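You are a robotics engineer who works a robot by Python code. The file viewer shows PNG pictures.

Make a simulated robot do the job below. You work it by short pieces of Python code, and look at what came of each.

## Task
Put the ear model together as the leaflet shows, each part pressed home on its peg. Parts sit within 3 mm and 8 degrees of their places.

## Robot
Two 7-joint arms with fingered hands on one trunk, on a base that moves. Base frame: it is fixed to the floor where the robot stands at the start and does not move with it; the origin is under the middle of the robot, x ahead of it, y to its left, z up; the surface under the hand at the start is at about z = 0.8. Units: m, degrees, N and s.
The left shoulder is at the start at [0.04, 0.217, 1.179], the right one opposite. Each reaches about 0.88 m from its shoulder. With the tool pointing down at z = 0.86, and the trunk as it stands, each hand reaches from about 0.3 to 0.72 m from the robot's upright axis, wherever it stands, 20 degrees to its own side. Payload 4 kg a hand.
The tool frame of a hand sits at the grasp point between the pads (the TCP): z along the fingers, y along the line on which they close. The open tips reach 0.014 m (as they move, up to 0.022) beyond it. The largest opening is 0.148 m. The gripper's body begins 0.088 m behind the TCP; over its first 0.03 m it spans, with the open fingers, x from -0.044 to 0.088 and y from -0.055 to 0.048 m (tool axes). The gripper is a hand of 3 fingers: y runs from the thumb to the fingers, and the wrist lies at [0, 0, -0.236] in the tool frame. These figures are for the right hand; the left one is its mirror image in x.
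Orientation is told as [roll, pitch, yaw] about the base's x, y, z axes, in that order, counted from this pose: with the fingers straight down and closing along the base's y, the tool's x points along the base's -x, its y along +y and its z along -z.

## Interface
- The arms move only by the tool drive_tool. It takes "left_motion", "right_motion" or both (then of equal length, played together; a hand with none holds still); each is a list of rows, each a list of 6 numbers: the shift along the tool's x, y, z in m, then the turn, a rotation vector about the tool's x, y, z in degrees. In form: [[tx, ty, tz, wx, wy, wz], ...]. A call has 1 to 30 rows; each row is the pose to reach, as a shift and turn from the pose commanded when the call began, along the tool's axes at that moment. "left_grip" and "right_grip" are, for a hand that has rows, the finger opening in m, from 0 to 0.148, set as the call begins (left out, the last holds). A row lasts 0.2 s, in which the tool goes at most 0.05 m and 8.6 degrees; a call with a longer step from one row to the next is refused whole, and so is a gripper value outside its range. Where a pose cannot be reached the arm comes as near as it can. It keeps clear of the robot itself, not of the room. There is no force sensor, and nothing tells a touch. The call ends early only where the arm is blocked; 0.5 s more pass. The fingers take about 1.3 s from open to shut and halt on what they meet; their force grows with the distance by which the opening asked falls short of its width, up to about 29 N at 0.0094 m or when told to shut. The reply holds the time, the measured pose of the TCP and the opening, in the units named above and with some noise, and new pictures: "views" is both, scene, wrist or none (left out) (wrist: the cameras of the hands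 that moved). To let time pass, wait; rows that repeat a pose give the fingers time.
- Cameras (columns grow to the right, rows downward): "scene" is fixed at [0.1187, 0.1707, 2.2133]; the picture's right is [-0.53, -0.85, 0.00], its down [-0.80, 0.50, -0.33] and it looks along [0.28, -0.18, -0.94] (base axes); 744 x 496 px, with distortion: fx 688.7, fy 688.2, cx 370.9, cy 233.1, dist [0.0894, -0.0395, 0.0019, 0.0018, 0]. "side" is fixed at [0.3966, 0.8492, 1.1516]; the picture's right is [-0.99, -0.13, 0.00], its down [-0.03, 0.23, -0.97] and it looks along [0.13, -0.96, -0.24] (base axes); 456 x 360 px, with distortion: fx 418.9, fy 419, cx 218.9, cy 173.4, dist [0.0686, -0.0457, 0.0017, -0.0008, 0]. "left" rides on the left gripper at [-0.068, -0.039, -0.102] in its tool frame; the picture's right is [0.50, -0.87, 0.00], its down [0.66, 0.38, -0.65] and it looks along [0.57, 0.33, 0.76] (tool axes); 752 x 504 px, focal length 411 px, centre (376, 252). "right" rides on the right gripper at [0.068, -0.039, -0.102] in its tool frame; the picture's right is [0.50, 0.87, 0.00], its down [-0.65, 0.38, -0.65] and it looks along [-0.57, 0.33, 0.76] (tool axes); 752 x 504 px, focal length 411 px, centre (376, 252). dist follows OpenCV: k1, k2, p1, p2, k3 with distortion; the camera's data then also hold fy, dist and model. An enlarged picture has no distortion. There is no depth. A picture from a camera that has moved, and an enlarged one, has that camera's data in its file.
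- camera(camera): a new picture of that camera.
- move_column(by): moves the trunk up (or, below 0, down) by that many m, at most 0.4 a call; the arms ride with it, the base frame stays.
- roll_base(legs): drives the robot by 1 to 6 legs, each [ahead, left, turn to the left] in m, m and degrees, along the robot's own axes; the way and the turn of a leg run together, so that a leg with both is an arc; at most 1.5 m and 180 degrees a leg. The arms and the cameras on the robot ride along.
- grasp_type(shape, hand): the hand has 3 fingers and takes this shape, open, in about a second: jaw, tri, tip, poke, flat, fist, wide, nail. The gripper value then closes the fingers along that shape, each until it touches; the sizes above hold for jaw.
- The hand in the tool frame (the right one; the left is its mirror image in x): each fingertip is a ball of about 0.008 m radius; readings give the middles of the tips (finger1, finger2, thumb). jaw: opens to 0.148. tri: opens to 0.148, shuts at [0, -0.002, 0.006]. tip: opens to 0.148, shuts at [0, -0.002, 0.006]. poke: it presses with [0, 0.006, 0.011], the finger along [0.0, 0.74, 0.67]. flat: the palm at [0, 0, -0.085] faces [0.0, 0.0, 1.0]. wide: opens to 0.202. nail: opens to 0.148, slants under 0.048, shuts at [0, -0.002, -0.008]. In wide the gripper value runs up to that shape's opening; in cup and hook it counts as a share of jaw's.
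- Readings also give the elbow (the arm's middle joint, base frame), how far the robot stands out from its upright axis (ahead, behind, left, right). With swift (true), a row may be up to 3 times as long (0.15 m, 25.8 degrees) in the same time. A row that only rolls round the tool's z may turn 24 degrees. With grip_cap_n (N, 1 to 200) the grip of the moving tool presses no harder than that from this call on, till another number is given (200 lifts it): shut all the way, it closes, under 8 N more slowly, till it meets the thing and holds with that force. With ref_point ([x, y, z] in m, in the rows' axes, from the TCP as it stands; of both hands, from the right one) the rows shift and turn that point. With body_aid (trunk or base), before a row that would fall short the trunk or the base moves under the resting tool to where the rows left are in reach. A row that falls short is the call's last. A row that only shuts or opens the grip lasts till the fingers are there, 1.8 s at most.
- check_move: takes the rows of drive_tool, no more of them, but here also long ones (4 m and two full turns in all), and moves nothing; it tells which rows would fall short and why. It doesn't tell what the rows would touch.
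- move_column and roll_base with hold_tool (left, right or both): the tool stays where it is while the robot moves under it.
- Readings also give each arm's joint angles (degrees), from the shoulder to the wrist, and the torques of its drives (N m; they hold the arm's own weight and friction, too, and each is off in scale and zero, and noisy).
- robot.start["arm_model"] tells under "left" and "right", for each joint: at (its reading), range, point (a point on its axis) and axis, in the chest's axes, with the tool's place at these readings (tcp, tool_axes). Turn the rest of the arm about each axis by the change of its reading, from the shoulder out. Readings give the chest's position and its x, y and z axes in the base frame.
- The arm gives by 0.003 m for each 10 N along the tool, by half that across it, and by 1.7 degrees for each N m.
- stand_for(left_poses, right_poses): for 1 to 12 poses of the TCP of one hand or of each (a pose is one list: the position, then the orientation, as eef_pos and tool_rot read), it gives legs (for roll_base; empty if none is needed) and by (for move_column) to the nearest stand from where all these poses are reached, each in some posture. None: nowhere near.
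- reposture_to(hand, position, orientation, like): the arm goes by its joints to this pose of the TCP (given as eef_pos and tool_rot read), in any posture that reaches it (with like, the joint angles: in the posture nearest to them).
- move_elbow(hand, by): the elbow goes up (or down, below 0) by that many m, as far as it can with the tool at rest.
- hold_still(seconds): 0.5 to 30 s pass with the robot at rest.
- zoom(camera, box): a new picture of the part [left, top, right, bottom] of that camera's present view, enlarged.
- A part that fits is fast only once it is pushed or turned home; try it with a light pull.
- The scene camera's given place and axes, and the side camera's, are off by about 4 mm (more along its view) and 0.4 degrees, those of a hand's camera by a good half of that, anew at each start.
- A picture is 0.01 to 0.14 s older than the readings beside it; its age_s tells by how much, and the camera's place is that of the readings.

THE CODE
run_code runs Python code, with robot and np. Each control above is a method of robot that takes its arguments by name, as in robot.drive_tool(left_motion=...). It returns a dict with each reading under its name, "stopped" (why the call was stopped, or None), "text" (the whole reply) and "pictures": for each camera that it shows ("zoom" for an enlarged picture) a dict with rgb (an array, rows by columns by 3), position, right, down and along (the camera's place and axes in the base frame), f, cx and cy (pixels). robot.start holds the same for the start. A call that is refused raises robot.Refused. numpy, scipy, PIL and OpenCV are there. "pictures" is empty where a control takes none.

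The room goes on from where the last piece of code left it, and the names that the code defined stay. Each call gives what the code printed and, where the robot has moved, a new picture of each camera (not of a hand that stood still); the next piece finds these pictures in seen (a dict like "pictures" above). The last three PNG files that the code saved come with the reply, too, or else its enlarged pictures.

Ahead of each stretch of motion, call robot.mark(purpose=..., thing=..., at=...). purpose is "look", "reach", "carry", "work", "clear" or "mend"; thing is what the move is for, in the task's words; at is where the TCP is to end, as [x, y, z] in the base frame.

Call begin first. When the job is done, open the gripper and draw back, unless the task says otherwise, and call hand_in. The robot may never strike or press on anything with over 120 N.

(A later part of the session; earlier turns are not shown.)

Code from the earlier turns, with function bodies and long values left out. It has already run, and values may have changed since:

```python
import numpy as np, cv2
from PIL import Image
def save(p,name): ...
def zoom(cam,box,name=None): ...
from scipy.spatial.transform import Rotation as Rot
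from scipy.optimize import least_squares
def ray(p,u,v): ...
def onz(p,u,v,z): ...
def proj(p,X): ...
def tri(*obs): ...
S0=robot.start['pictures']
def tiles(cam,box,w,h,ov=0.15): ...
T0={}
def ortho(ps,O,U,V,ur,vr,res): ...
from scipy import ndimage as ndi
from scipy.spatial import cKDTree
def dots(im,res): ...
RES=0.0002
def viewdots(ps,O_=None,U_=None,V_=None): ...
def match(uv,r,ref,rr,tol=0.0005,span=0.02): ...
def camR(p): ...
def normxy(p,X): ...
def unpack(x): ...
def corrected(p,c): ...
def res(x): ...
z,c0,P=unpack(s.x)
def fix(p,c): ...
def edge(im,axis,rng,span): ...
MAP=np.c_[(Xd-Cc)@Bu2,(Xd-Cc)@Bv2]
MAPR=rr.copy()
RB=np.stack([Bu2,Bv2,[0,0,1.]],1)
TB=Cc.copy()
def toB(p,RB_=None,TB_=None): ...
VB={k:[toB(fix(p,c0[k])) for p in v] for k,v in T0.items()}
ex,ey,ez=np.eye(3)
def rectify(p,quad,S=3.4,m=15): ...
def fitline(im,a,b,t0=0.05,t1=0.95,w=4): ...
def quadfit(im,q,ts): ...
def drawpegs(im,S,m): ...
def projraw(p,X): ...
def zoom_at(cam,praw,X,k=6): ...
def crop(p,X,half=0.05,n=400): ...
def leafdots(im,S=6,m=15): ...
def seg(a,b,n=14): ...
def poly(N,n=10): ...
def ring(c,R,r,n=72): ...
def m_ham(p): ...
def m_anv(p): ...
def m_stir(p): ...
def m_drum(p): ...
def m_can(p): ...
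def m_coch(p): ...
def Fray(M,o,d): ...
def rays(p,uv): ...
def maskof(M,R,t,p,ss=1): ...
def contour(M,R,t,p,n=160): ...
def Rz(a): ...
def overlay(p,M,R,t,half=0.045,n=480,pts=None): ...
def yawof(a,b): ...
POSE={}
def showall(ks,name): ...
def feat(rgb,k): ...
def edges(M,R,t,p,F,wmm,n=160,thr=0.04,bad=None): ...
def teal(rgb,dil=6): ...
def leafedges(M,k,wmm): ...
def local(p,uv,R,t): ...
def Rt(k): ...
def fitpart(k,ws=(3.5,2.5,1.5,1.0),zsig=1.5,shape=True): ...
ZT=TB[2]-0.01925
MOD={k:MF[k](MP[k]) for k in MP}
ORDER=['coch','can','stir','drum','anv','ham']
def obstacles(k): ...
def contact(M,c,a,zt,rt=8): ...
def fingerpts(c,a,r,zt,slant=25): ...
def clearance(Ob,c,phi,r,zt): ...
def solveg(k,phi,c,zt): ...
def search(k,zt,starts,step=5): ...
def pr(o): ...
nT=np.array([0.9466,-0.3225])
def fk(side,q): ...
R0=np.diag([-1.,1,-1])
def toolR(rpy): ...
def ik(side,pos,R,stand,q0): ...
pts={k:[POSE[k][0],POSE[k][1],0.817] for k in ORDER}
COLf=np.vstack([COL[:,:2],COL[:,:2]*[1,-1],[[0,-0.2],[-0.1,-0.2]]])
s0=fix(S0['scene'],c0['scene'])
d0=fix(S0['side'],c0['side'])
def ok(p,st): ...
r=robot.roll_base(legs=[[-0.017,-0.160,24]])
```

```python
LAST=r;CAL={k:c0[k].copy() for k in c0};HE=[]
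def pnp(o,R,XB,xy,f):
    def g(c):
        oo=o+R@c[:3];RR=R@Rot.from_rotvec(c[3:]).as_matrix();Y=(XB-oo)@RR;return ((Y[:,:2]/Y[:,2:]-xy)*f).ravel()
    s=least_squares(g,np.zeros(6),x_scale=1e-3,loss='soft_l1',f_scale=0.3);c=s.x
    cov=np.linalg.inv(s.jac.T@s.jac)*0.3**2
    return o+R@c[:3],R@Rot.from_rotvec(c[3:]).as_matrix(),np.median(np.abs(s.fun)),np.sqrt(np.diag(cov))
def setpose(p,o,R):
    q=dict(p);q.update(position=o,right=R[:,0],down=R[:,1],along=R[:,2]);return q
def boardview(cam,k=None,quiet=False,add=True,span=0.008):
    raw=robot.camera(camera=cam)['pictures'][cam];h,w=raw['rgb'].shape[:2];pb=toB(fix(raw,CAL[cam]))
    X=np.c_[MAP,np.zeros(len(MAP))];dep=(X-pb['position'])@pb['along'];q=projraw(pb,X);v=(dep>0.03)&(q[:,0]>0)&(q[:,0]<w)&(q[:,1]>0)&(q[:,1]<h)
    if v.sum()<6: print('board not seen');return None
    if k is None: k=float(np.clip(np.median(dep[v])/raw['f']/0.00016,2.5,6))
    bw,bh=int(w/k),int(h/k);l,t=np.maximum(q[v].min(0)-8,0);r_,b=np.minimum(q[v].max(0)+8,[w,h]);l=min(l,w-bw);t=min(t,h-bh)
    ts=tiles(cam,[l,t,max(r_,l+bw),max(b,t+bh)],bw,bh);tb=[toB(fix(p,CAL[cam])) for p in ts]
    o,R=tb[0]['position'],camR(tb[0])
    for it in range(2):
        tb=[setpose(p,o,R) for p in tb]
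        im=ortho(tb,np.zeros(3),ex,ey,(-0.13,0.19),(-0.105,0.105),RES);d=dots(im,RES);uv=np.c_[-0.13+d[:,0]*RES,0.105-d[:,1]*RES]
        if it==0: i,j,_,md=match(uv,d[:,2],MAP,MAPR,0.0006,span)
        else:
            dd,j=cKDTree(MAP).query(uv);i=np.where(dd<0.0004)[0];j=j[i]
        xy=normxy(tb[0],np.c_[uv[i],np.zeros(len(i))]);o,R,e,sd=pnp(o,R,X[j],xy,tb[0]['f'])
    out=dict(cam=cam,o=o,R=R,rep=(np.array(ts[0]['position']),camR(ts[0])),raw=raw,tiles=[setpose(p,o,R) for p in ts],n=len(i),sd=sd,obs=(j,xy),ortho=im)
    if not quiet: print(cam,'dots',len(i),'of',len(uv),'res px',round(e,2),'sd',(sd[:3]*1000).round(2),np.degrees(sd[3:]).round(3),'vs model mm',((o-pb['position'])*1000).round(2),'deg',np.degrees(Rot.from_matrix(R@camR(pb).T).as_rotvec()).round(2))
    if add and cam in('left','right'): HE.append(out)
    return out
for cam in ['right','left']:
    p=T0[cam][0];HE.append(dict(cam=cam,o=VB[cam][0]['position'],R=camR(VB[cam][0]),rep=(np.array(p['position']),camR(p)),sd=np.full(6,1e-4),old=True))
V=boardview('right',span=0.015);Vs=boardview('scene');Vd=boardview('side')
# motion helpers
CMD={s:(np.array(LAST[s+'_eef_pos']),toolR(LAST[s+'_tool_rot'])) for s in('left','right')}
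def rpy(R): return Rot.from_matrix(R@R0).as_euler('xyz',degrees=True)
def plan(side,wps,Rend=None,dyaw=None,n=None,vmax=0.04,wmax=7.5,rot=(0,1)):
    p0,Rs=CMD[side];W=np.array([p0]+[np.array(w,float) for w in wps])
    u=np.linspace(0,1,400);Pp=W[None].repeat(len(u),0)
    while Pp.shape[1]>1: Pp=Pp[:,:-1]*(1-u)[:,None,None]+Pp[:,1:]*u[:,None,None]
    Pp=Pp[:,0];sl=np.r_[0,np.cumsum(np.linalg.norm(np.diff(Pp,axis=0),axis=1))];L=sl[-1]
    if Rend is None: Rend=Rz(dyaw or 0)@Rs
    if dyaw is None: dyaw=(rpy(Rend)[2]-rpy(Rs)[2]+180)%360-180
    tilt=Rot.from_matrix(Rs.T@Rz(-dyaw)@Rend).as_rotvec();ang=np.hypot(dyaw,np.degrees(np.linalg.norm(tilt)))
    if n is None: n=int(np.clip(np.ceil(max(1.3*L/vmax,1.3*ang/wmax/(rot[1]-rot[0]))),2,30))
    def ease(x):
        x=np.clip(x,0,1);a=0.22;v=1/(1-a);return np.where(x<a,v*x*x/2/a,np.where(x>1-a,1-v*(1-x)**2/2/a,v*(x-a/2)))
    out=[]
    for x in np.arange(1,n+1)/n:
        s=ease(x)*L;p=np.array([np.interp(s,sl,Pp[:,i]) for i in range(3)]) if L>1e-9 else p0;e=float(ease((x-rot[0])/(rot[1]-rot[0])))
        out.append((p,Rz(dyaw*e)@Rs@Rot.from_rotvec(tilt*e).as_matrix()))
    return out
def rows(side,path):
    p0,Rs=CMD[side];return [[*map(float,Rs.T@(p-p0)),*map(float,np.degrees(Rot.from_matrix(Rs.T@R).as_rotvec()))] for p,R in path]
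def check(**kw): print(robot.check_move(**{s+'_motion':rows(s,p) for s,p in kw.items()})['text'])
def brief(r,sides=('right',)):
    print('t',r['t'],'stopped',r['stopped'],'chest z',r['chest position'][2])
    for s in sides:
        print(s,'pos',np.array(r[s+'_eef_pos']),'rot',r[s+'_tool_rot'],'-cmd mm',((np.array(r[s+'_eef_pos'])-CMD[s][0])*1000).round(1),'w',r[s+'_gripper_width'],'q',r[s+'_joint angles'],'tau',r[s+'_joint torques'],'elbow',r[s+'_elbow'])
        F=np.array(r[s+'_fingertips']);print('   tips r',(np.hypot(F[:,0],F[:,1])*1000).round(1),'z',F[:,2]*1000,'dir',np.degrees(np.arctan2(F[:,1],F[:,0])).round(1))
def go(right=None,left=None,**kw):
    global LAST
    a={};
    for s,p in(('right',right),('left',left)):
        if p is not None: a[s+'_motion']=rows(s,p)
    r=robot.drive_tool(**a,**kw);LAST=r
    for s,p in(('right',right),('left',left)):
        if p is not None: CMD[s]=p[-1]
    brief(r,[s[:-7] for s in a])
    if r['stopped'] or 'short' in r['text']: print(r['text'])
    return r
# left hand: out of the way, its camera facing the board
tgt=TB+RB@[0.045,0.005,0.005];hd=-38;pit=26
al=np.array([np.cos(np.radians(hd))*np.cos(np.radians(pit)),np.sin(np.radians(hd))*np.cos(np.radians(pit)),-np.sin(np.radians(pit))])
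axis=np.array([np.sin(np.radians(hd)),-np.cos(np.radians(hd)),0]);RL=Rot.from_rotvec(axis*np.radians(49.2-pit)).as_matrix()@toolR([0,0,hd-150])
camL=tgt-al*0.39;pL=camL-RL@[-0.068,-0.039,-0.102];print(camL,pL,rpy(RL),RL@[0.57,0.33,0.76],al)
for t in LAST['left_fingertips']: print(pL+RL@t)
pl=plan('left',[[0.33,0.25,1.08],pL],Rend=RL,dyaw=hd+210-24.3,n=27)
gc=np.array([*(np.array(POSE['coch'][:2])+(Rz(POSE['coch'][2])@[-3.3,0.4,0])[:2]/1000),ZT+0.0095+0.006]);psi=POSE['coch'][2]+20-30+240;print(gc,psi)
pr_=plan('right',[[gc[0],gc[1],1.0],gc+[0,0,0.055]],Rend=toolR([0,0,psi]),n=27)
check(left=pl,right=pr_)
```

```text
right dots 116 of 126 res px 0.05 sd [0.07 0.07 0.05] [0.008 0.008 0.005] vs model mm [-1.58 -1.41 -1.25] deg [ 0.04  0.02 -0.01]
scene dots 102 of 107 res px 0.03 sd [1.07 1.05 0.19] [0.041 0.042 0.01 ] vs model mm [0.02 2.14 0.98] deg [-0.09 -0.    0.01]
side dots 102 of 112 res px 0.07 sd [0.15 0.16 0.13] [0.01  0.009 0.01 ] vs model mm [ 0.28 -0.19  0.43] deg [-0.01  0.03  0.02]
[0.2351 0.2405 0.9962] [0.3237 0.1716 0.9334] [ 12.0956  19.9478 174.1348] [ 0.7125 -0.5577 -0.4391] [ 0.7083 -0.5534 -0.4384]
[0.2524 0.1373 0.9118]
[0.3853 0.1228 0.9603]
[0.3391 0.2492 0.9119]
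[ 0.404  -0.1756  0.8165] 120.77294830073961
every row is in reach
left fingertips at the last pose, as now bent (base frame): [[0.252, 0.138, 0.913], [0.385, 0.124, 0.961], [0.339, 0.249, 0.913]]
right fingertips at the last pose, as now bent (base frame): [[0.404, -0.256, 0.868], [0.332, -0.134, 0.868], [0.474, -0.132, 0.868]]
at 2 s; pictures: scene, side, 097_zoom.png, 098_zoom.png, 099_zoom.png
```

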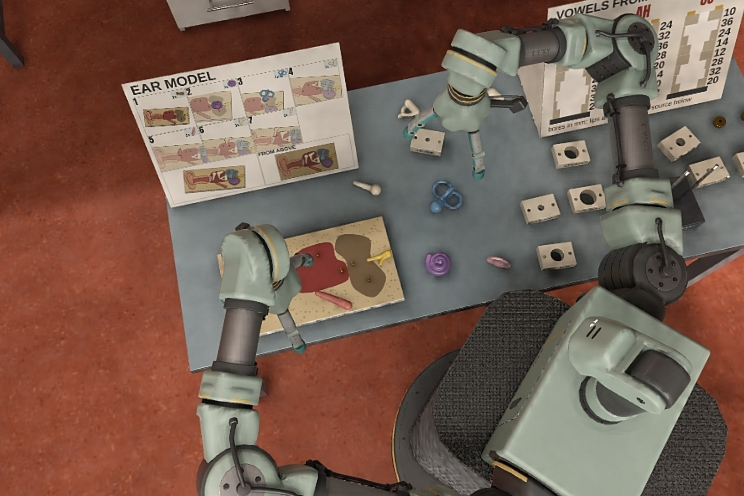

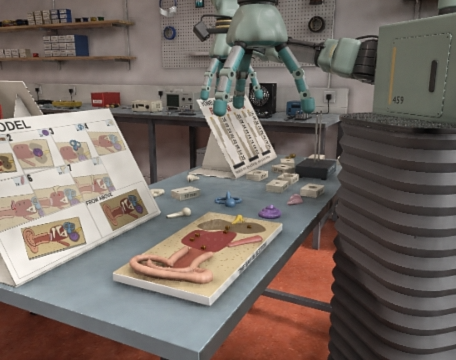

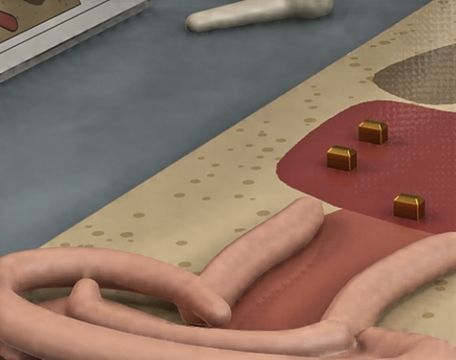

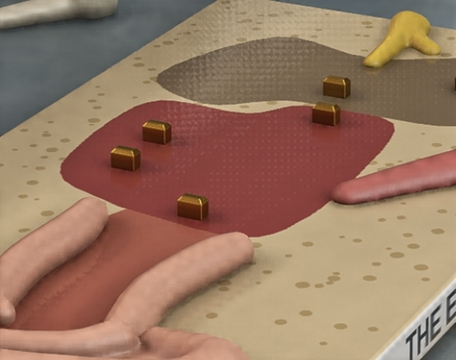

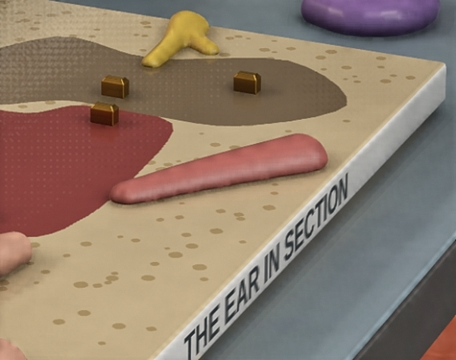

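```python
robot.mark(purpose='reach',thing='cochlea',at=gc.tolist())
r=go(right=pr_,left=pl,right_grip=0.074)
```

```text
t 9.0 stopped None chest z 1.1768
right pos [ 0.404  -0.1747  0.8731] rot [0.1, 0.5, 120.7] -cmd mm [0.  0.9 1.6] w 0.0741 q [81.0, 45.0, -94.3, 135.2, -135.7, 105.8, 50.6] tau [15.49, 2.49, 5.8, 1.57, -0.12, -0.01, 0.06] elbow [0.4909, -0.4352, 1.1304]
   tips r [44.1 45.2 44.6] z [5.8 6.2 6.2] dir [ 29.5 151.3 -91. ]
left pos [0.3244 0.1721 0.9349] rot [12.3, 20.1, 174.3] -cmd mm [0.7 0.5 1.5] w 0.1479 q [64.9, 55.3, -63.4, 131.1, -130.1, 96.1, 100.4] tau [11.84, 4.24, 6.12, 1.62, -0.05, -0.3, 0.03] elbow [0.0405, 0.409, 1.0921]
   tips r [81.8 82.9 81.8] z [6.  6.2 5.7] dir [149.8  30.4 -90.3]
at 9 s; pictures: scene, right, left, side
```

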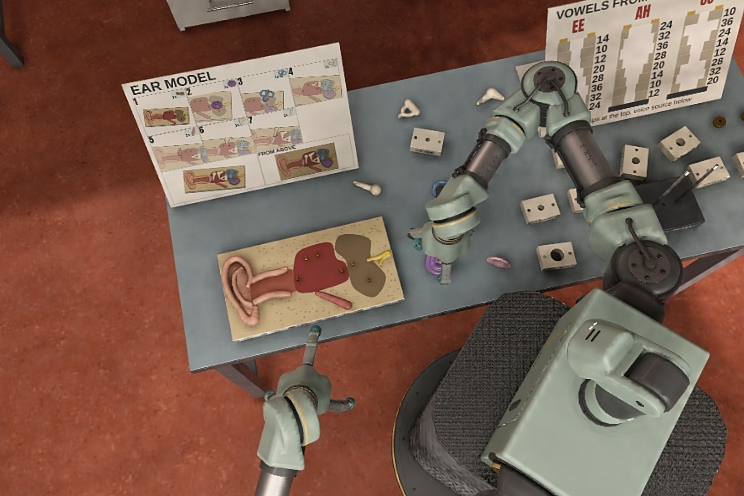

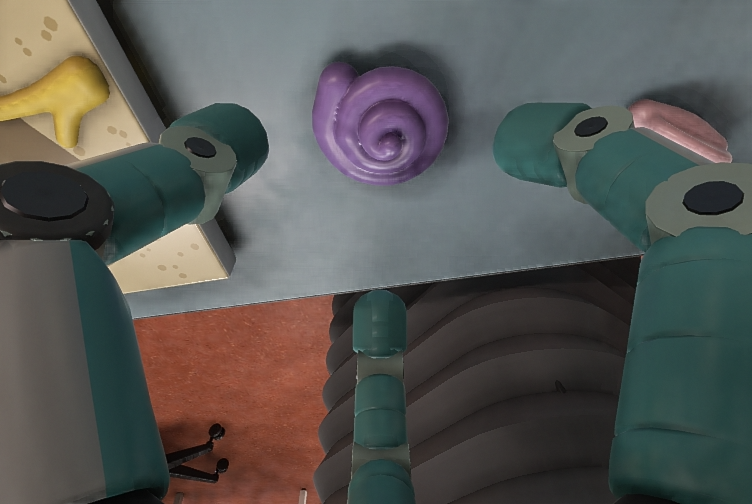

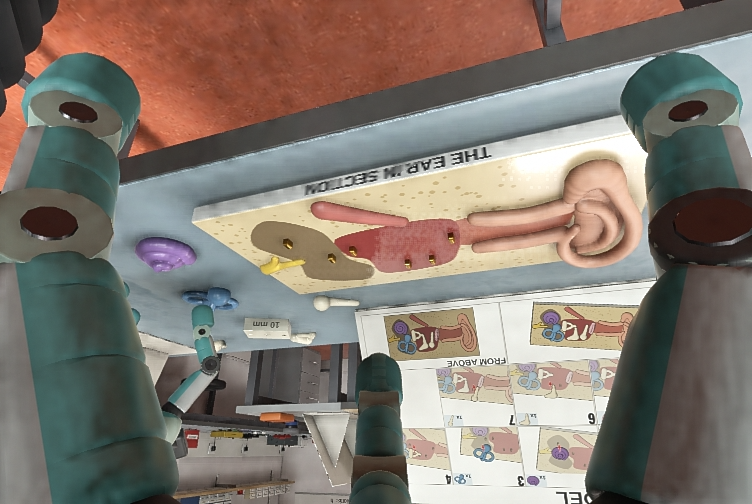

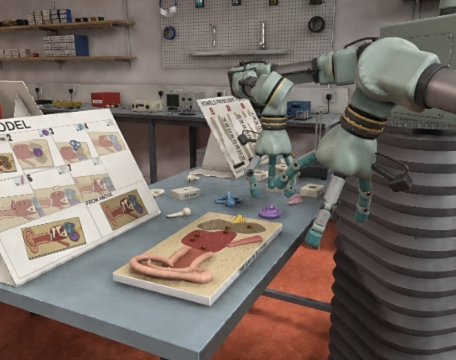

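```python
VL=boardview('left',span=0.02)
try: V=boardview('right',span=0.01)
except Exception as e: print('right',e)
a=zoom('side',[235,135,325,225]);b=zoom('left',[110,230,290,430]);save(a,'a.png');Image.fromarray(np.asarray(b['rgb'])[::-1,::-1]).save('b.png');Image.fromarray(np.vstack([VL['ortho'],V['ortho']])[::2,::2]).save('c.png')
Fz=(a,b)
```

```text
left dots 112 of 124 res px 0.04 sd [0.03 0.03 0.02] [0.005 0.005 0.003] vs model mm [-0.49 -4.04 -0.71] deg [-0.05  0.01 -0.02]
right dots 10 of 10 res px 0.05 sd [0.43 0.37 0.23] [0.066 0.123 0.104] vs model mm [ 0.59 -5.17 -0.61] deg [ 0.12 -0.05  0.  ]
at 9 s; pictures: a.png, b.png, c.png
```

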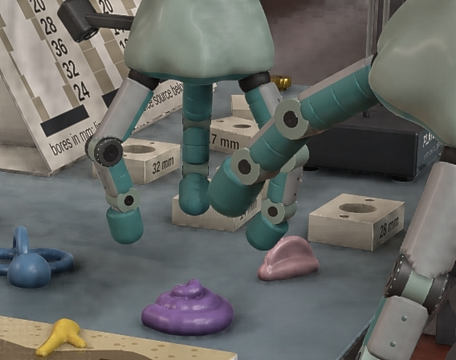

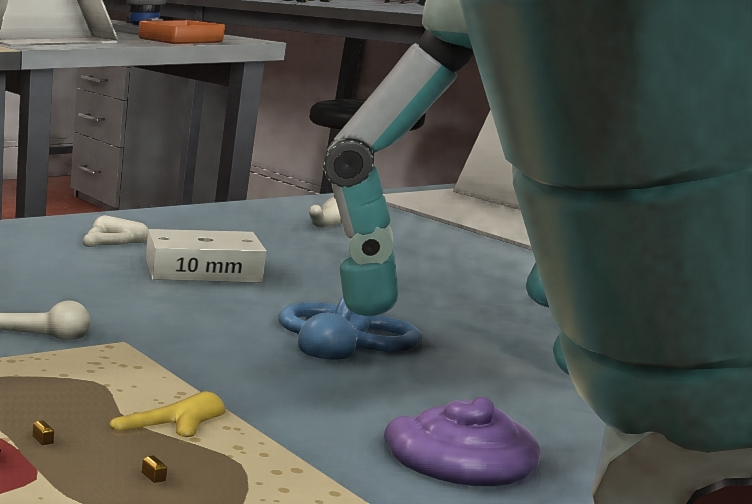

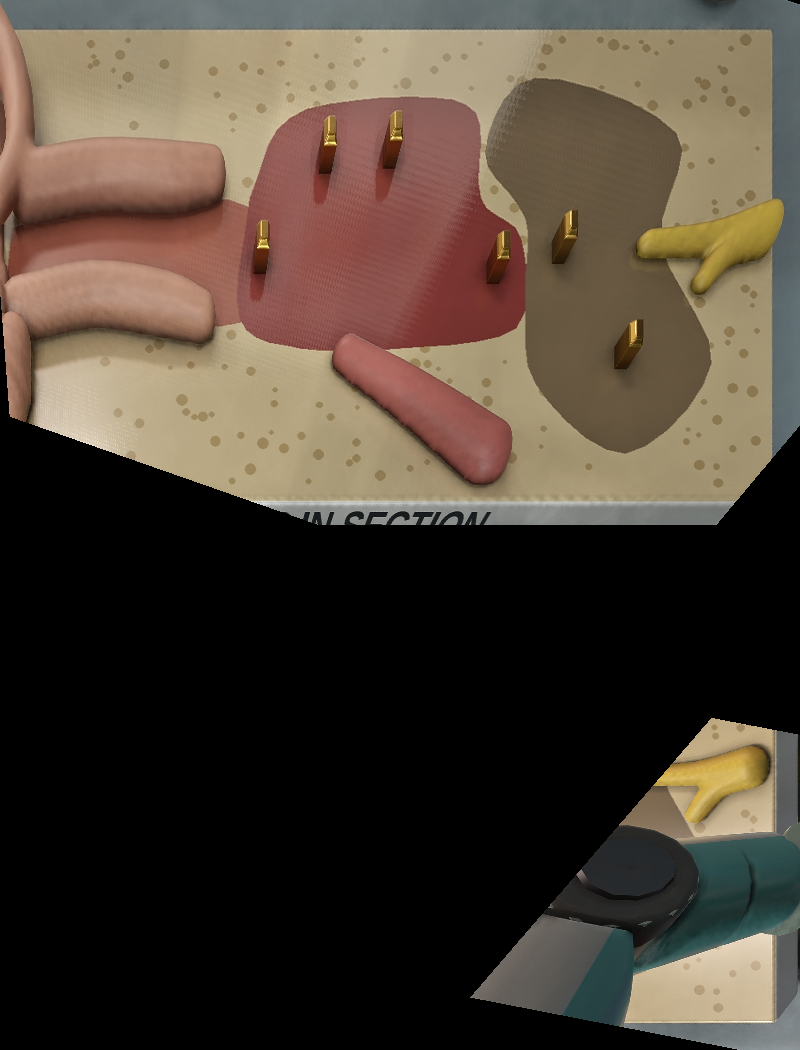

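```python
HB={'R':RB.copy(),'t':TB.copy()}   # board pose in the frame of the robot's readings
HC={k:CAL[k].copy() for k in('left','right')}
def handeye(verbose=True):
    def bp(x): return Rot.from_rotvec(np.radians(x[3:6])).as_matrix()@RB,TB+x[:3]/1000
    def f(x,det=False):
        r=[];out=[]
        for h in HE:
            c=x[6:12] if h['cam']=='right' else x[12:18];Rb,tb=bp(x[18:24] if h.get('old') else x[:6])
            o,R=h['rep'];o2=o+R@c[:3]/1000;R2=R@Rot.from_rotvec(np.radians(c[3:])).as_matrix()
            e=np.r_[(o2-(Rb@h['o']+tb))*1000,np.degrees(Rot.from_matrix(R2@(Rb@h['R']).T).as_rotvec())];out.append(e)
            w=1 if h['cam']=='right' else 0.5
            r.append(w*e/np.r_[np.hypot(0.5,h['sd'][:3].max()*1500)*np.ones(3),np.hypot(0.12,np.degrees(h['sd'][3:].max())*1.5)*np.ones(3)])
        if det: return out
        r+=[x[6:12]/[2.2,2.2,2.2,.25,.25,.25],x[12:18]/[2.2,2.2,2.2,.25,.25,.25],x[:6]/[6,6,4,.1,.1,.5],(x[18:24]-x[:6])/[3,3,.5,.1,.1,.3]]
        return np.concatenate(r)
    s=least_squares(f,np.zeros(24));x=s.x;HB['R'],HB['t']=bp(x[:6])
    for k,c in(('right',x[6:12]),('left',x[12:18])): HC[k]=np.r_[c[:3]/1000,np.radians(c[3:])]
    sd=np.sqrt(np.diag(np.linalg.inv(s.jac.T@s.jac)))
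    if verbose:
        print('board',x[:6].round(2),'sd',sd[:6].round(2),'old',x[18:24].round(2));print('right',x[6:12].round(2),'left',x[12:18].round(2))
        for h,e in list(zip(HE,f(x,True)))[-8:]: print('  ',h['cam'],e.round(2))
handeye()
def H2B(X): return (np.array(X)-HB['t'])@HB['R']
def B2H(X): return np.array(X)@HB['R'].T+HB['t']
def tipsB(r=None,side='right'):
    r=r or LAST;return H2B(np.array(r[side+'_eef_pos'])+np.array(r[side+'_fingertips'])@toolR(r[side+'_tool_rot']).T)
def sideB(p): return setpose(p,Vd['o'],Vd['R'])
def sceneB(p): return setpose(p,VB['scene'][0]['position'],camR(VB['scene'][0]))
def leftB(p): return setpose(p,VL['o'],VL['R'])
def rightB(p): return toB(fix(p,HC['right']),HB['R'],HB['t'])
def drawballs(p,Xs,rad=0.008):
    im=np.asarray(p['rgb'],np.uint8).copy()
    for X in Xs:
        d=X-p['position'];L=np.linalg.norm(d);d=d/L;a=np.cross(d,ez);a/=np.linalg.norm(a);b=np.cross(d,a);t=np.linspace(0,6.283,50)[:,None]
        cv2.polylines(im,[np.round(proj(p,X+rad*(np.cos(t)*a+np.sin(t)*b))*16).astype(np.int32)],True,(255,255,0),1,cv2.LINE_AA,4)
    return im
tp=tipsB();print(tp*1000)
Image.fromarray(drawballs(sideB(zoom('side',[248,160,324,220])),tp)).resize((912,720),Image.BICUBIC).save('a.png')
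Image.fromarray(drawballs(leftB(zoom('left',[120,270,245,354])),tp)[::-1,::-1]).save('b.png')
Image.fromarray(drawballs(rightB(robot.camera(camera='right')['pictures']['right']),tp)).resize((1504,1008),Image.BICUBIC).save('c.png')
```

```text
board [ 2.17 -0.22  1.7   0.   -0.01  0.06] sd [0.79 0.69 1.46 0.07 0.07 0.12] old [ 1.94  1.04  1.47  0.04 -0.03  0.02]
right [-1.86  2.9   3.33  0.2  -0.09 -0.01] left [-1.05  0.07 -0.93  0.08 -0.01 -0.04]
   right [ 0.06  0.25 -0.26 -0.02 -0.    0.02]
   left [-0.26 -0.83  0.02 -0.03  0.04 -0.  ]
   right [-0.29 -0.02  0.38  0.03  0.03 -0.  ]
   left [-0.08 -0.66 -0.04 -0.04 -0.03 -0.02]
   right [ 0.85  0.39 -0.26  0.11  0.15 -0.02]
[[310.1867 -20.964   45.7261]
 [259.1777 -79.9647  44.6528]
 [234.3994  -7.2521  44.8596]]
at 9 s; pictures: a.png, b.png, c.png
```

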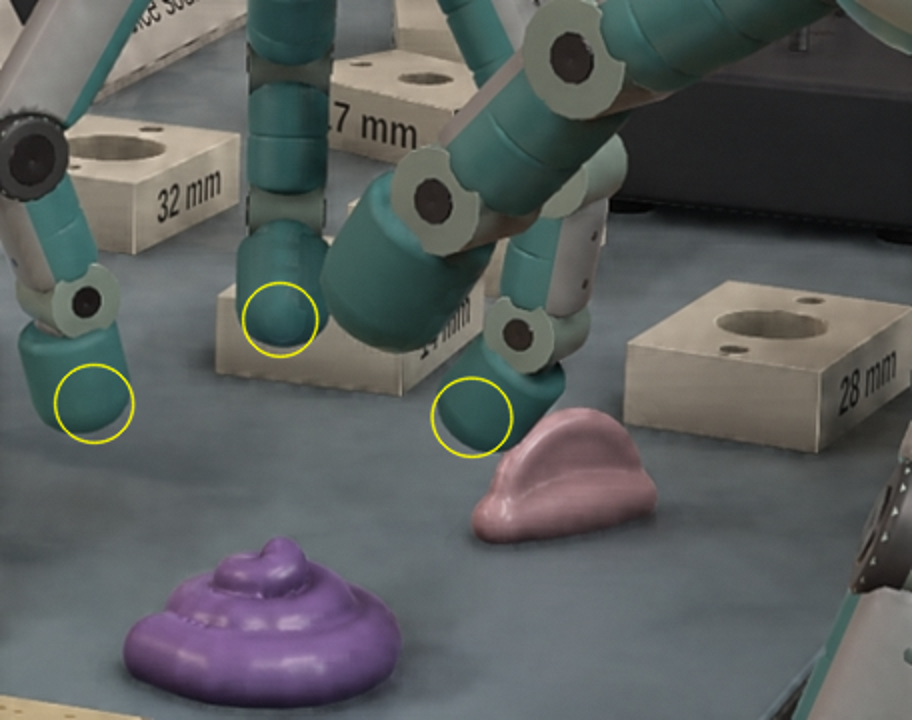

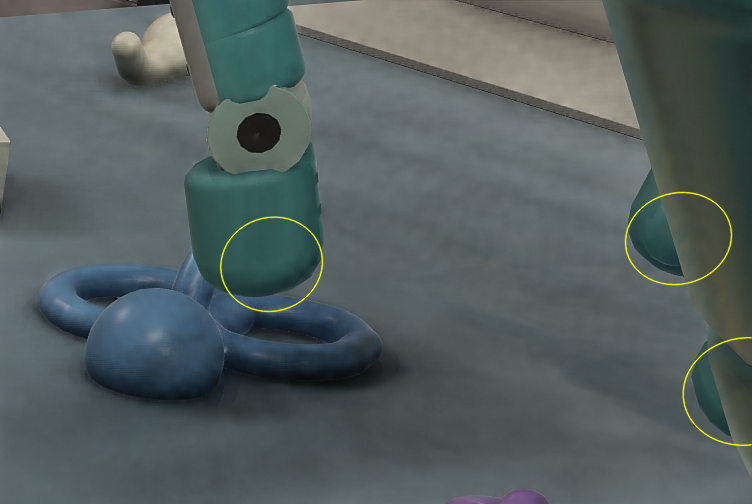

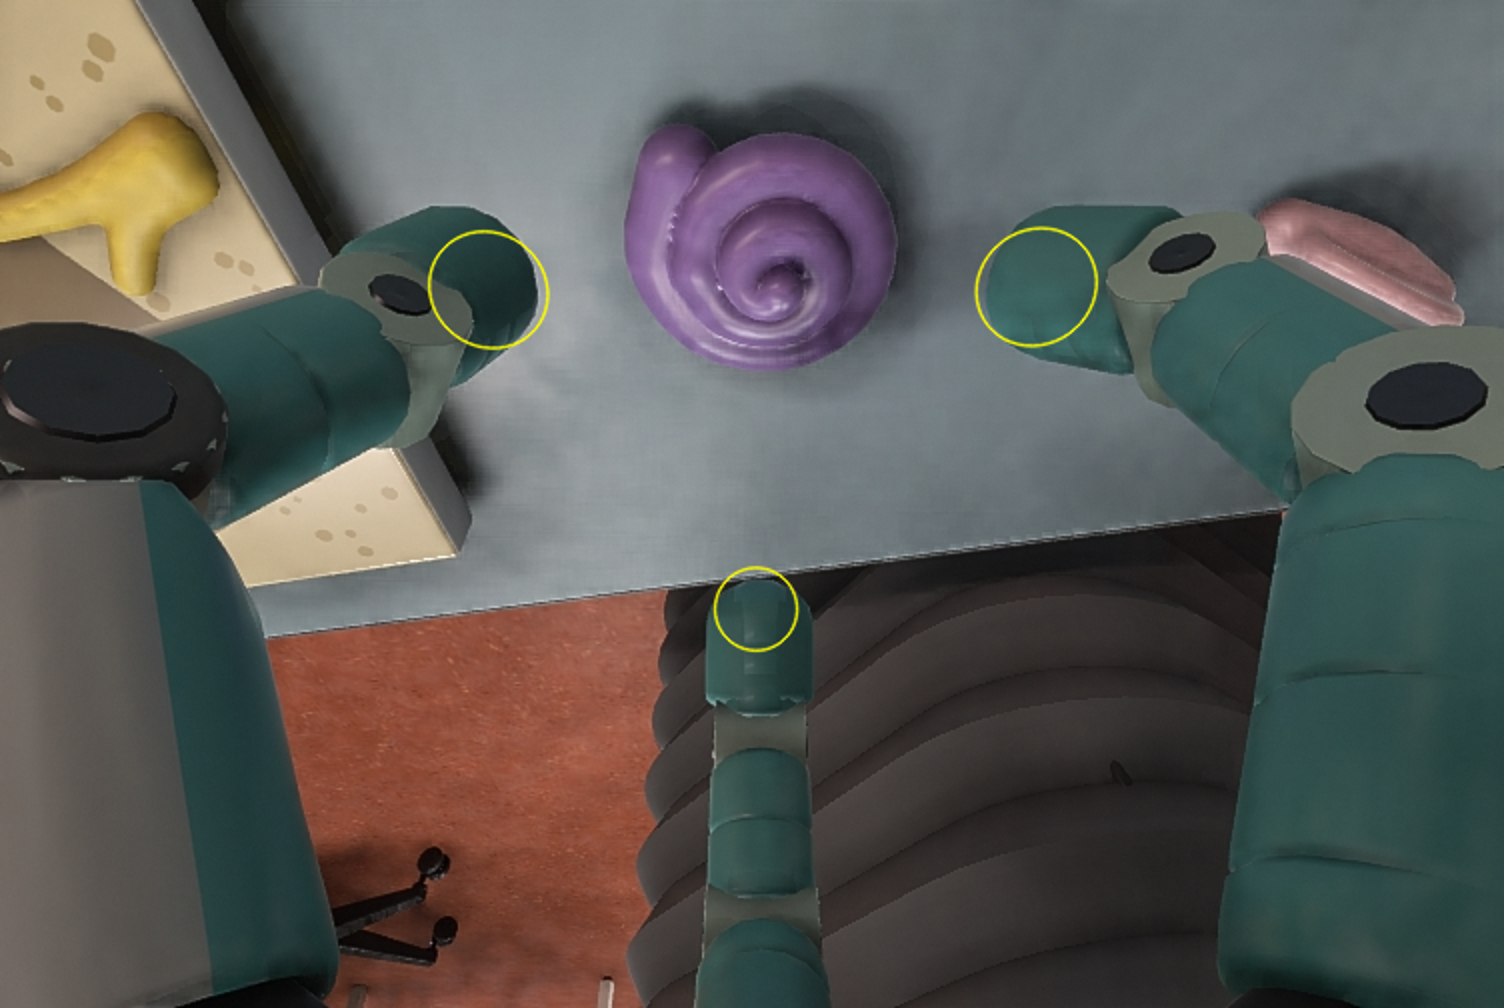

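```python
BY=np.degrees(np.arctan2(RB[1,0],RB[0,0]))
PB={k:(Rz(POSE[k][2]-BY),(np.array([POSE[k][0],POSE[k][1],ZT])-TB)@RB) for k in ORDER}
RAWS=robot.camera(camera='side')['pictures']['side'];RAWC=robot.camera(camera='scene')['pictures']['scene']
CONV={'side':sideB,'scene':sceneB,'left':leftB,'right':rightB}
def shot(cam,X,half=0.045,conv=None):
    conv=conv or CONV[cam];raw=robot.camera(camera=cam)['pictures'][cam];pb=conv(raw);h,w=raw['rgb'].shape[:2]
    d=(X-pb['position'])@pb['along'];k=float(np.clip(h/(2*half/d*raw['f']),1.2,6));return conv(zoom_at(cam,pb,X,k))
def gray(rgb,dil=3):
    f=cv2.GaussianBlur(np.asarray(rgb,np.float32),(0,0),1.5);R,G,B=f[...,0],f[...,1],f[...,2]
    return ndi.binary_dilation(ndi.binary_opening((G>R*1.03)&(G>B*1.03)&(G>R+3),iterations=3),iterations=dil)
def fitpose(k,views,R,t,ws=(2.5,1.5,0.8),ts=3.,zs=3.,F=None,wt=None,quiet=False):
    M=MOD[k];Fs=[(F or feat)(p['rgb'],k) for p in views];bad=[teal(p['rgb'],5) for p in views];R00,t00=R.copy(),t.copy();x=np.zeros(6);wt=wt or [1]*len(views)
    def rt(x): return Rot.from_rotvec(np.radians(x[3:])).as_matrix()@R00,t00+x[:3]/1000
    for w in ws:
        R,t=rt(x);E=[edges(M,R,t,p,f_,w,110,bad=b) for p,f_,b in zip(views,Fs,bad)]
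        def f(x,det=False):
            R,t=rt(x);r=[Fray(M,*local(p,e,R,t)) if len(e) else np.zeros(0) for p,e in zip(views,E)]
            if det: return r
            r=np.concatenate([a/0.25/(1+(a/0.3)**2)**.4*u for a,u in zip(r,wt)]);return np.r_[r,x[2]/zs*2,x[3:5]/ts*2,x[:2]/5,x[5]/8]
        jac=lambda x:np.stack([(f(x+np.eye(6)[i]*0.02)-f(x-np.eye(6)[i]*0.02))/0.04 for i in range(6)],1)
        s=least_squares(f,x,jac=jac,max_nfev=8);x=s.x
    R,t=rt(x);sd=2*np.sqrt(np.diag(np.linalg.inv(s.jac.T@s.jac)))
    if not quiet: print(k,'pos mm',(t*1000).round(2),'rpy',Rot.from_matrix(R).as_euler('xyz',degrees=True).round(2),'change',x.round(2),'sd',sd.round(2),'n/med',[(len(a),float(np.median(np.abs(a)).round(2)) if len(a) else 0) for a in f(x,True)])
    return R,t,E
def show(k,views,R,t,E=None,name='fit.png',half=0.042,n=500):
    ims=[]
    for i,p in enumerate(views):
        im=overlay(p,MOD[k],R,t,half,n,None if E is None else E[i]);ims.append(im[::-1,::-1] if p['down'][2]>0 else im)
    Image.fromarray(np.hstack(ims)).save(name)
R,t=PB['coch'];X=t+[0,0,0.01]
vw=[shot(c,X) for c in('right','left','side')]
R1,t1,E=fitpose('coch',vw[1:],R,t,ts=0.3)
R2,t2,E=fitpose('coch',vw[:1],R,t,ts=0.1,zs=0.05)
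R3,t3,E=fitpose('coch',vw,R,t);show('coch',vw,R3,t3,E)
```

```text
coch pos mm [271.91 -33.83 -19.29] rpy [ 0.21 -0.15 -1.52] change [-0.46 -0.23 -0.04  0.2  -0.15 -0.81] sd [0.32 0.18 0.13 0.18 0.17 0.94] n/med [(120, 0.13), (163, 0.09)]
coch pos mm [271.56 -33.06 -19.25] rpy [-0.01 -0.   -0.93] change [-0.81  0.54 -0.   -0.01 -0.   -0.22] sd [0.09 0.09 0.05 0.1  0.1  0.5 ] n/med [(112, 0.08)]
coch pos mm [271.94 -33.55 -19.35] rpy [ 0.46 -0.07 -0.88] change [-0.44  0.06 -0.1   0.46 -0.08 -0.16] sd [0.09 0.08 0.06 0.21 0.21 0.53] n/med [(112, 0.25), (121, 0.16), (164, 0.12)]
at 9 s; pictures: fit.png
```

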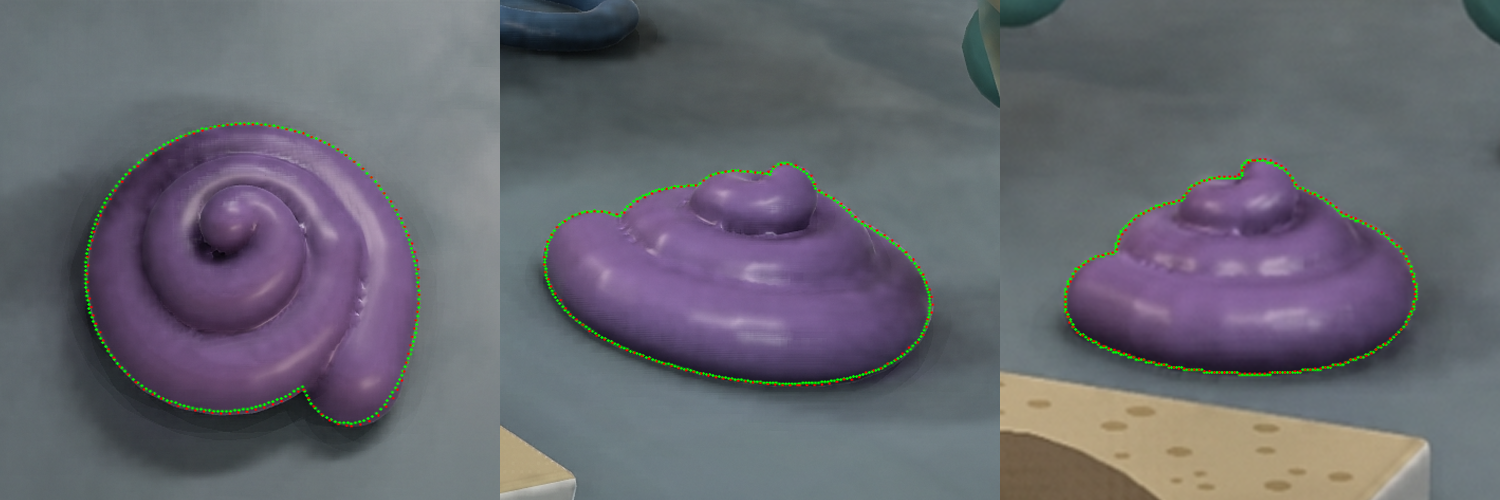

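```python
PB['coch']=(Rz(-0.9),np.array([t3[0],t3[1],-0.01925]))
def meas(side='right'): return np.array(LAST[side+'_eef_pos']),toolR(LAST[side+'_tool_rot'])
def aim(p,R,side='right'):
    pm,Rm=meas(side);pc,Rc=CMD[side];return pc+(p-pm),R@Rm.T@Rc
def grasp_pose(k,phi,c,zt,near,pose=None):
    R,t=pose or PB[k];p=B2H(t+R@np.array([c[0],c[1],zt+6])/1000);Rp=HB['R']@R
    psi=np.degrees(np.arctan2(Rp[1,0],Rp[0,0]))+phi-30;psi=psi+120*np.round((near-psi)/120);return p,psi
p,psi=grasp_pose('coch',20,(-3.3,0.4),8.8,120);print(p,psi)
pc,Rc=aim(p,toolR([0,0,psi]))
r=go(plan('right',[CMD['right'][0]*[0,0,1]+pc*[1,1,0]+[0,0,-0.02],pc],Rend=Rc,n=6))
tp=tipsB();print(tp*1000)
a=drawballs(leftB(zoom('left',[110,215,235,299])),tp)[::-1,::-1];Image.fromarray(a).save('b.png')
Image.fromarray(drawballs(sideB(zoom('side',[236,180,312,240])),tp)).resize((912,720),Image.BICUBIC).save('a.png')
```

```text
[ 0.4066 -0.1756  0.8175] 120.64571023164177
t 10.6 stopped None chest z 1.1768
right pos [ 0.4058 -0.1751  0.8194] rot [0.0, -0.3, 120.8] -cmd mm [-0.8  1.4  3.5] w 0.0741 q [74.1, 45.4, -97.4, 131.5, -142.0, 100.3, 50.5] tau [14.29, 3.65, 5.65, 1.78, -0.16, -0.11, 0.06] elbow [0.4847, -0.4457, 1.0978]
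   tips r [44.1 45.2 44.6] z [5.8 6.2 6.2] dir [ 29.5 151.3 -91. ]
[[309.915  -19.1218  -8.5484]
 [259.0035 -78.2164  -8.5326]
 [234.0982  -5.5472  -8.7519]]
at 11 s; pictures: scene, right, side, b.png, a.png
```

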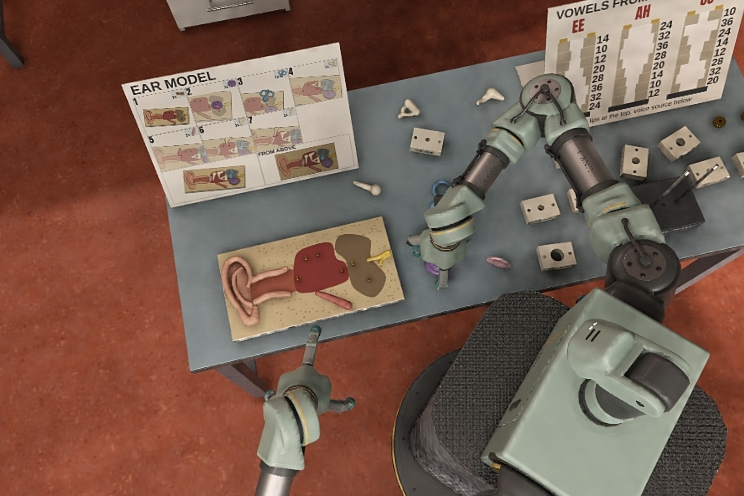

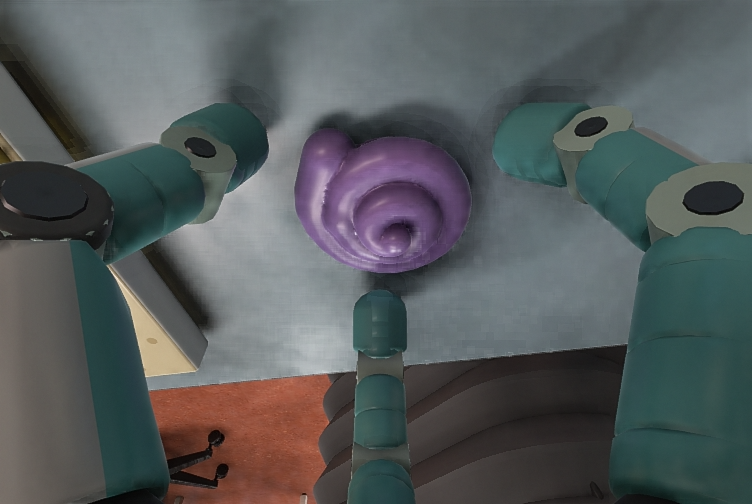

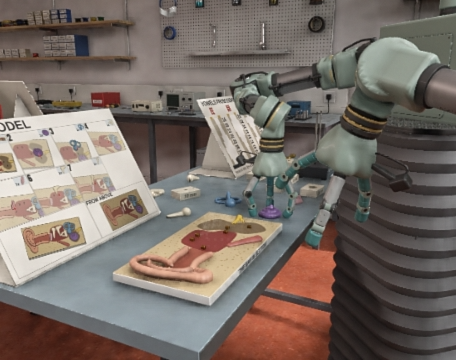

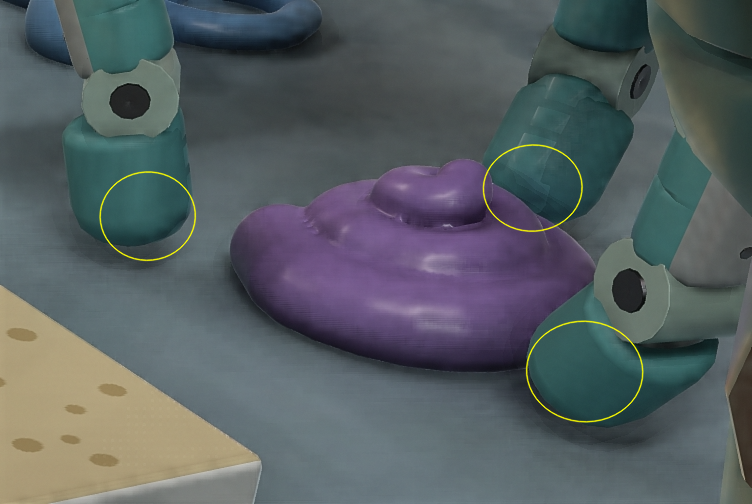

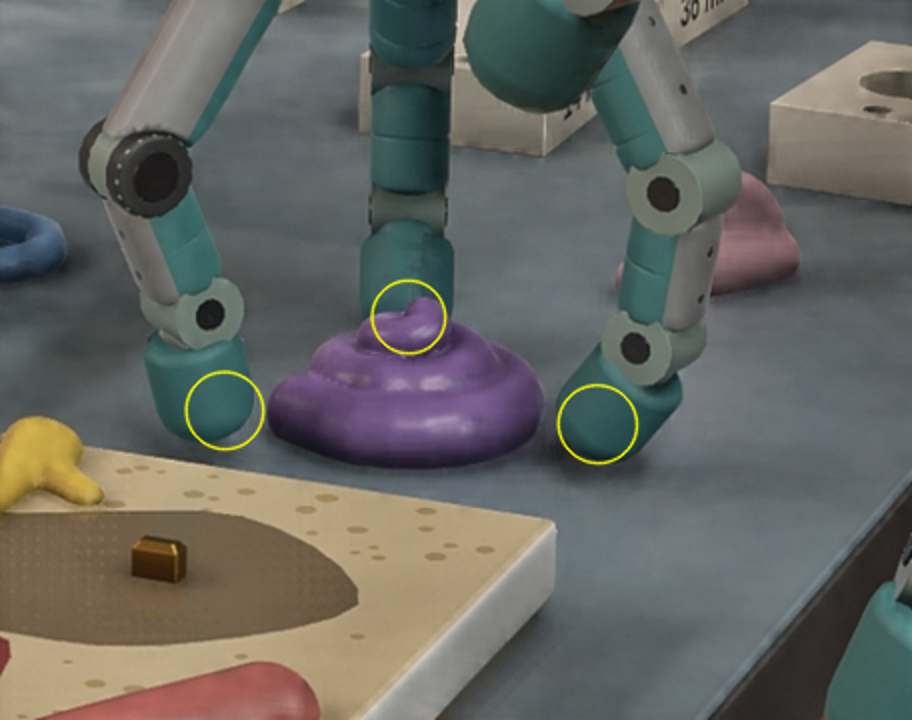

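```python
def thimble(c,a,sl,sh):
    # c: reported ball centre (mm), a: outward direction (rad), sl: slant of the axis (deg), sh: shape
    out=np.array([np.cos(a),np.sin(a),0]);tg=np.array([-np.sin(a),np.cos(a),0]);s=np.radians(sl);up=np.cos(s)*ez+np.sin(s)*out;o2=np.cos(s)*out-np.sin(s)*ez
    b=c+sh[0]*o2+sh[1]*up;t=np.linspace(0,2*np.pi,16,endpoint=False)[:,None];rg=np.cos(t)*o2+np.sin(t)*tg
    return np.vstack([np.c_[b+h*up+(sh[2]-sh[3]+h*0.02)*rg,np.full(16,sh[3])] for h in(0,2,4,6,8)])
def ftl(rgb):
    f=cv2.GaussianBlur(np.asarray(rgb,np.float32),(0,0),0.8);R,G,B=f[...,0],f[...,1],f[...,2];return np.clip((G-R)/((R+G+B)/3+15),0.05,0.4)/0.35
vf=[leftB(zoom('left',[110,215,235,299])),sideB(zoom('side',[236,180,312,240])),rightB(zoom('right',[140,60,640,396]))]
def hand_dirs(r=None):
    r=r or LAST;F=np.array(r['right_fingertips'])*[1,1,0]@toolR(r['right_tool_rot']).T@HB['R'];return np.arctan2(F[:,1],F[:,0])
tp=tipsB()*1000+[0,0,100];A=hand_dirs();T100=np.array([0,0,-0.1])
x=np.array([0,0,1.,30,30,8,1.5,0,10.3,7,0,0,0])
def TM(x,j): return thimble(tp[j]+x[:3],A[j],x[3+j],x[6:10])
def vv(x,i):
    p=dict(vf[i])
    if i==2: p['position']=p['position']+x[10:13]/1000
    return p
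for w in(2.5,1.5,1.0):
    E={}
    for i in range(3):
        Ft=ftl(vf[i]['rgb'])
        for j in range(3):
            e=edges(TM(x,j),np.eye(3),T100,vv(x,i),Ft,w,80,thr=0.06)
            if len(e):
                cpx=proj(vv(x,i),np.array([tp[j]/1000+T100,tp[j]/1000+T100+0.004*(np.cos(np.radians(x[3+j]))*ez+np.sin(np.radians(x[3+j]))*np.array([np.cos(A[j]),np.sin(A[j]),0]))]));u=cpx[1]-cpx[0]
                e=e[(e-cpx[0])@u/(u@u)<2]
            E[i,j]=e
    def f(x):
        r=np.concatenate([Fray(TM(x,j),*local(vv(x,i),e,np.eye(3),T100)) for (i,j),e in E.items() if len(e)]);return np.r_[r/0.25/(1+(r/0.3)**2)**.4,x[10:13]/1,x[:2]/1,(x[3]-x[4])/2,x[7]/3]
    s=least_squares(f,x,diff_step=None,max_nfev=15);x=s.x
print(x.round(2));
for j in range(3):
    M=TM(x,j);print('finger',j,'lowest above table',((M[:,2]-M[:,3]).min()-100+19.25).round(2),'ball centre above table',(tp[j][2]-100+19.25).round(2))
ims=[]
for i in range(3):
    im=np.asarray(vf[i]['rgb']).copy()
    for j in range(3):
        for q in contour(TM(x,j),np.eye(3),T100,vv(x,i),80)[0]: cv2.circle(im,tuple(q.astype(int)),1,(255,255,0),-1)
        for q in E[i,j]: cv2.circle(im,tuple(q.round().astype(int)),1,(255,0,0),-1)
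    Image.fromarray(im).save(f'f{i}.png')
THX=x
```

```text
[ 2.23  1.38  8.39 34.09 30.79 16.82  5.58 -4.73 10.19  7.87  1.27  0.72  0.17]
finger 0 lowest above table 2.88 ball centre above table 10.7
finger 1 lowest above table 3.13 ball centre above table 10.72
finger 2 lowest above table 4.2 ball centre above table 10.5
at 11 s; pictures: f0.png, f1.png, f2.png
```

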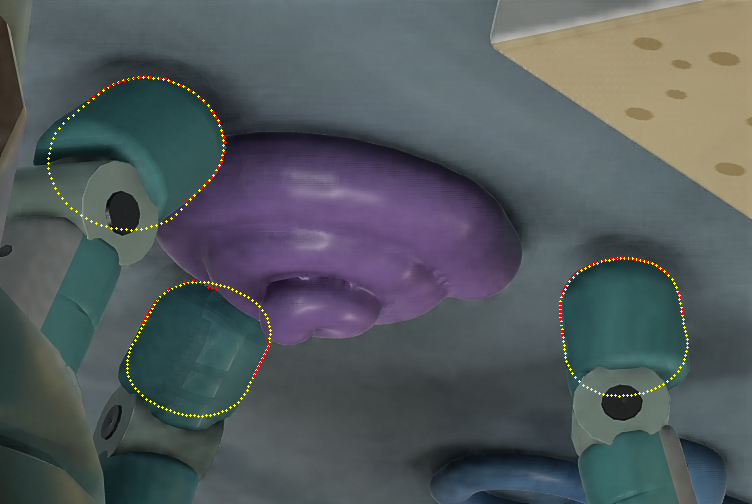

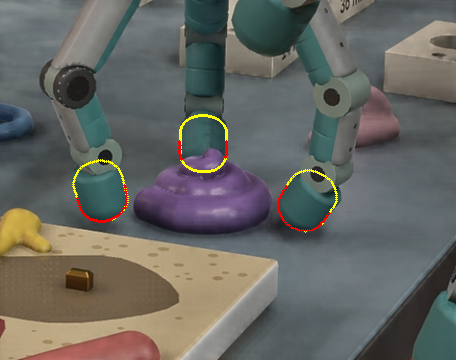

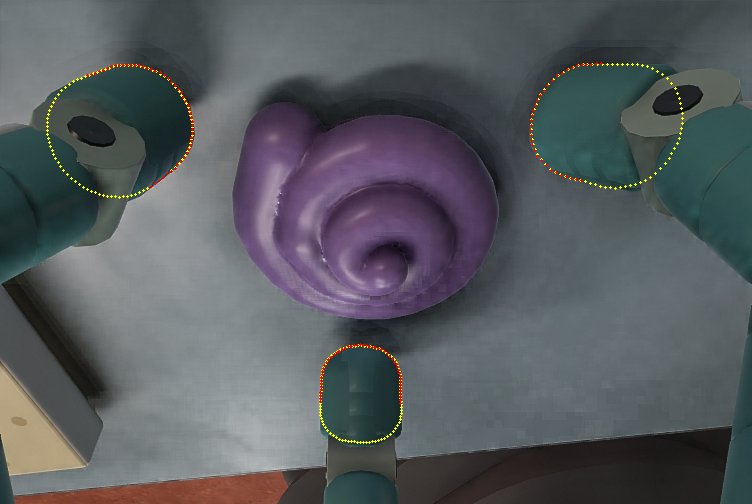

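```python
pc,Rc=CMD['right'];pc=pc+[0.0005,-0.0003,-0.0015]
r=go([(pc,Rc)]*3,right_grip=0.0,grip_cap_n=15)
print(tipsB()*1000)
R,t=PB['coch'];vw=[shot(c,t+[0,0,0.01]) for c in('right','left','side')]
R3,t3,E=fitpose('coch',vw,R,t);show('coch',vw,R3,t3,E)
```

```text
t 11.8 stopped None chest z 1.1768
right pos [ 0.4082 -0.1749  0.8172] rot [0.0, -0.3, 120.8] -cmd mm [1.1 1.9 2.8] w 0.0451 q [73.9, 45.4, -97.5, 131.3, -142.2, 100.1, 50.4] tau [14.93, 3.42, 5.4, 1.78, 0.06, 0.09, 0.09] elbow [0.4795, -0.4436, 1.0987]
   tips r [33.3 33.4 30. ] z [5.6 5.8 6.3] dir [ 31.7 150.6 -90. ]
[[299.1922 -21.8185 -10.4959]
 [260.8935 -64.5878 -10.3901]
 [244.732  -12.2582 -11.0539]]
coch pos mm [272.4  -35.28 -18.78] rpy [-0.21 -0.1  -1.93] change [ 0.47 -1.74  0.47 -0.22 -0.09 -1.03] sd [0.09 0.09 0.08 0.26 0.24 0.49] n/med [(99, 0.09), (63, 0.15), (61, 0.1)]
at 12 s; pictures: scene, right, side, fit.png
```

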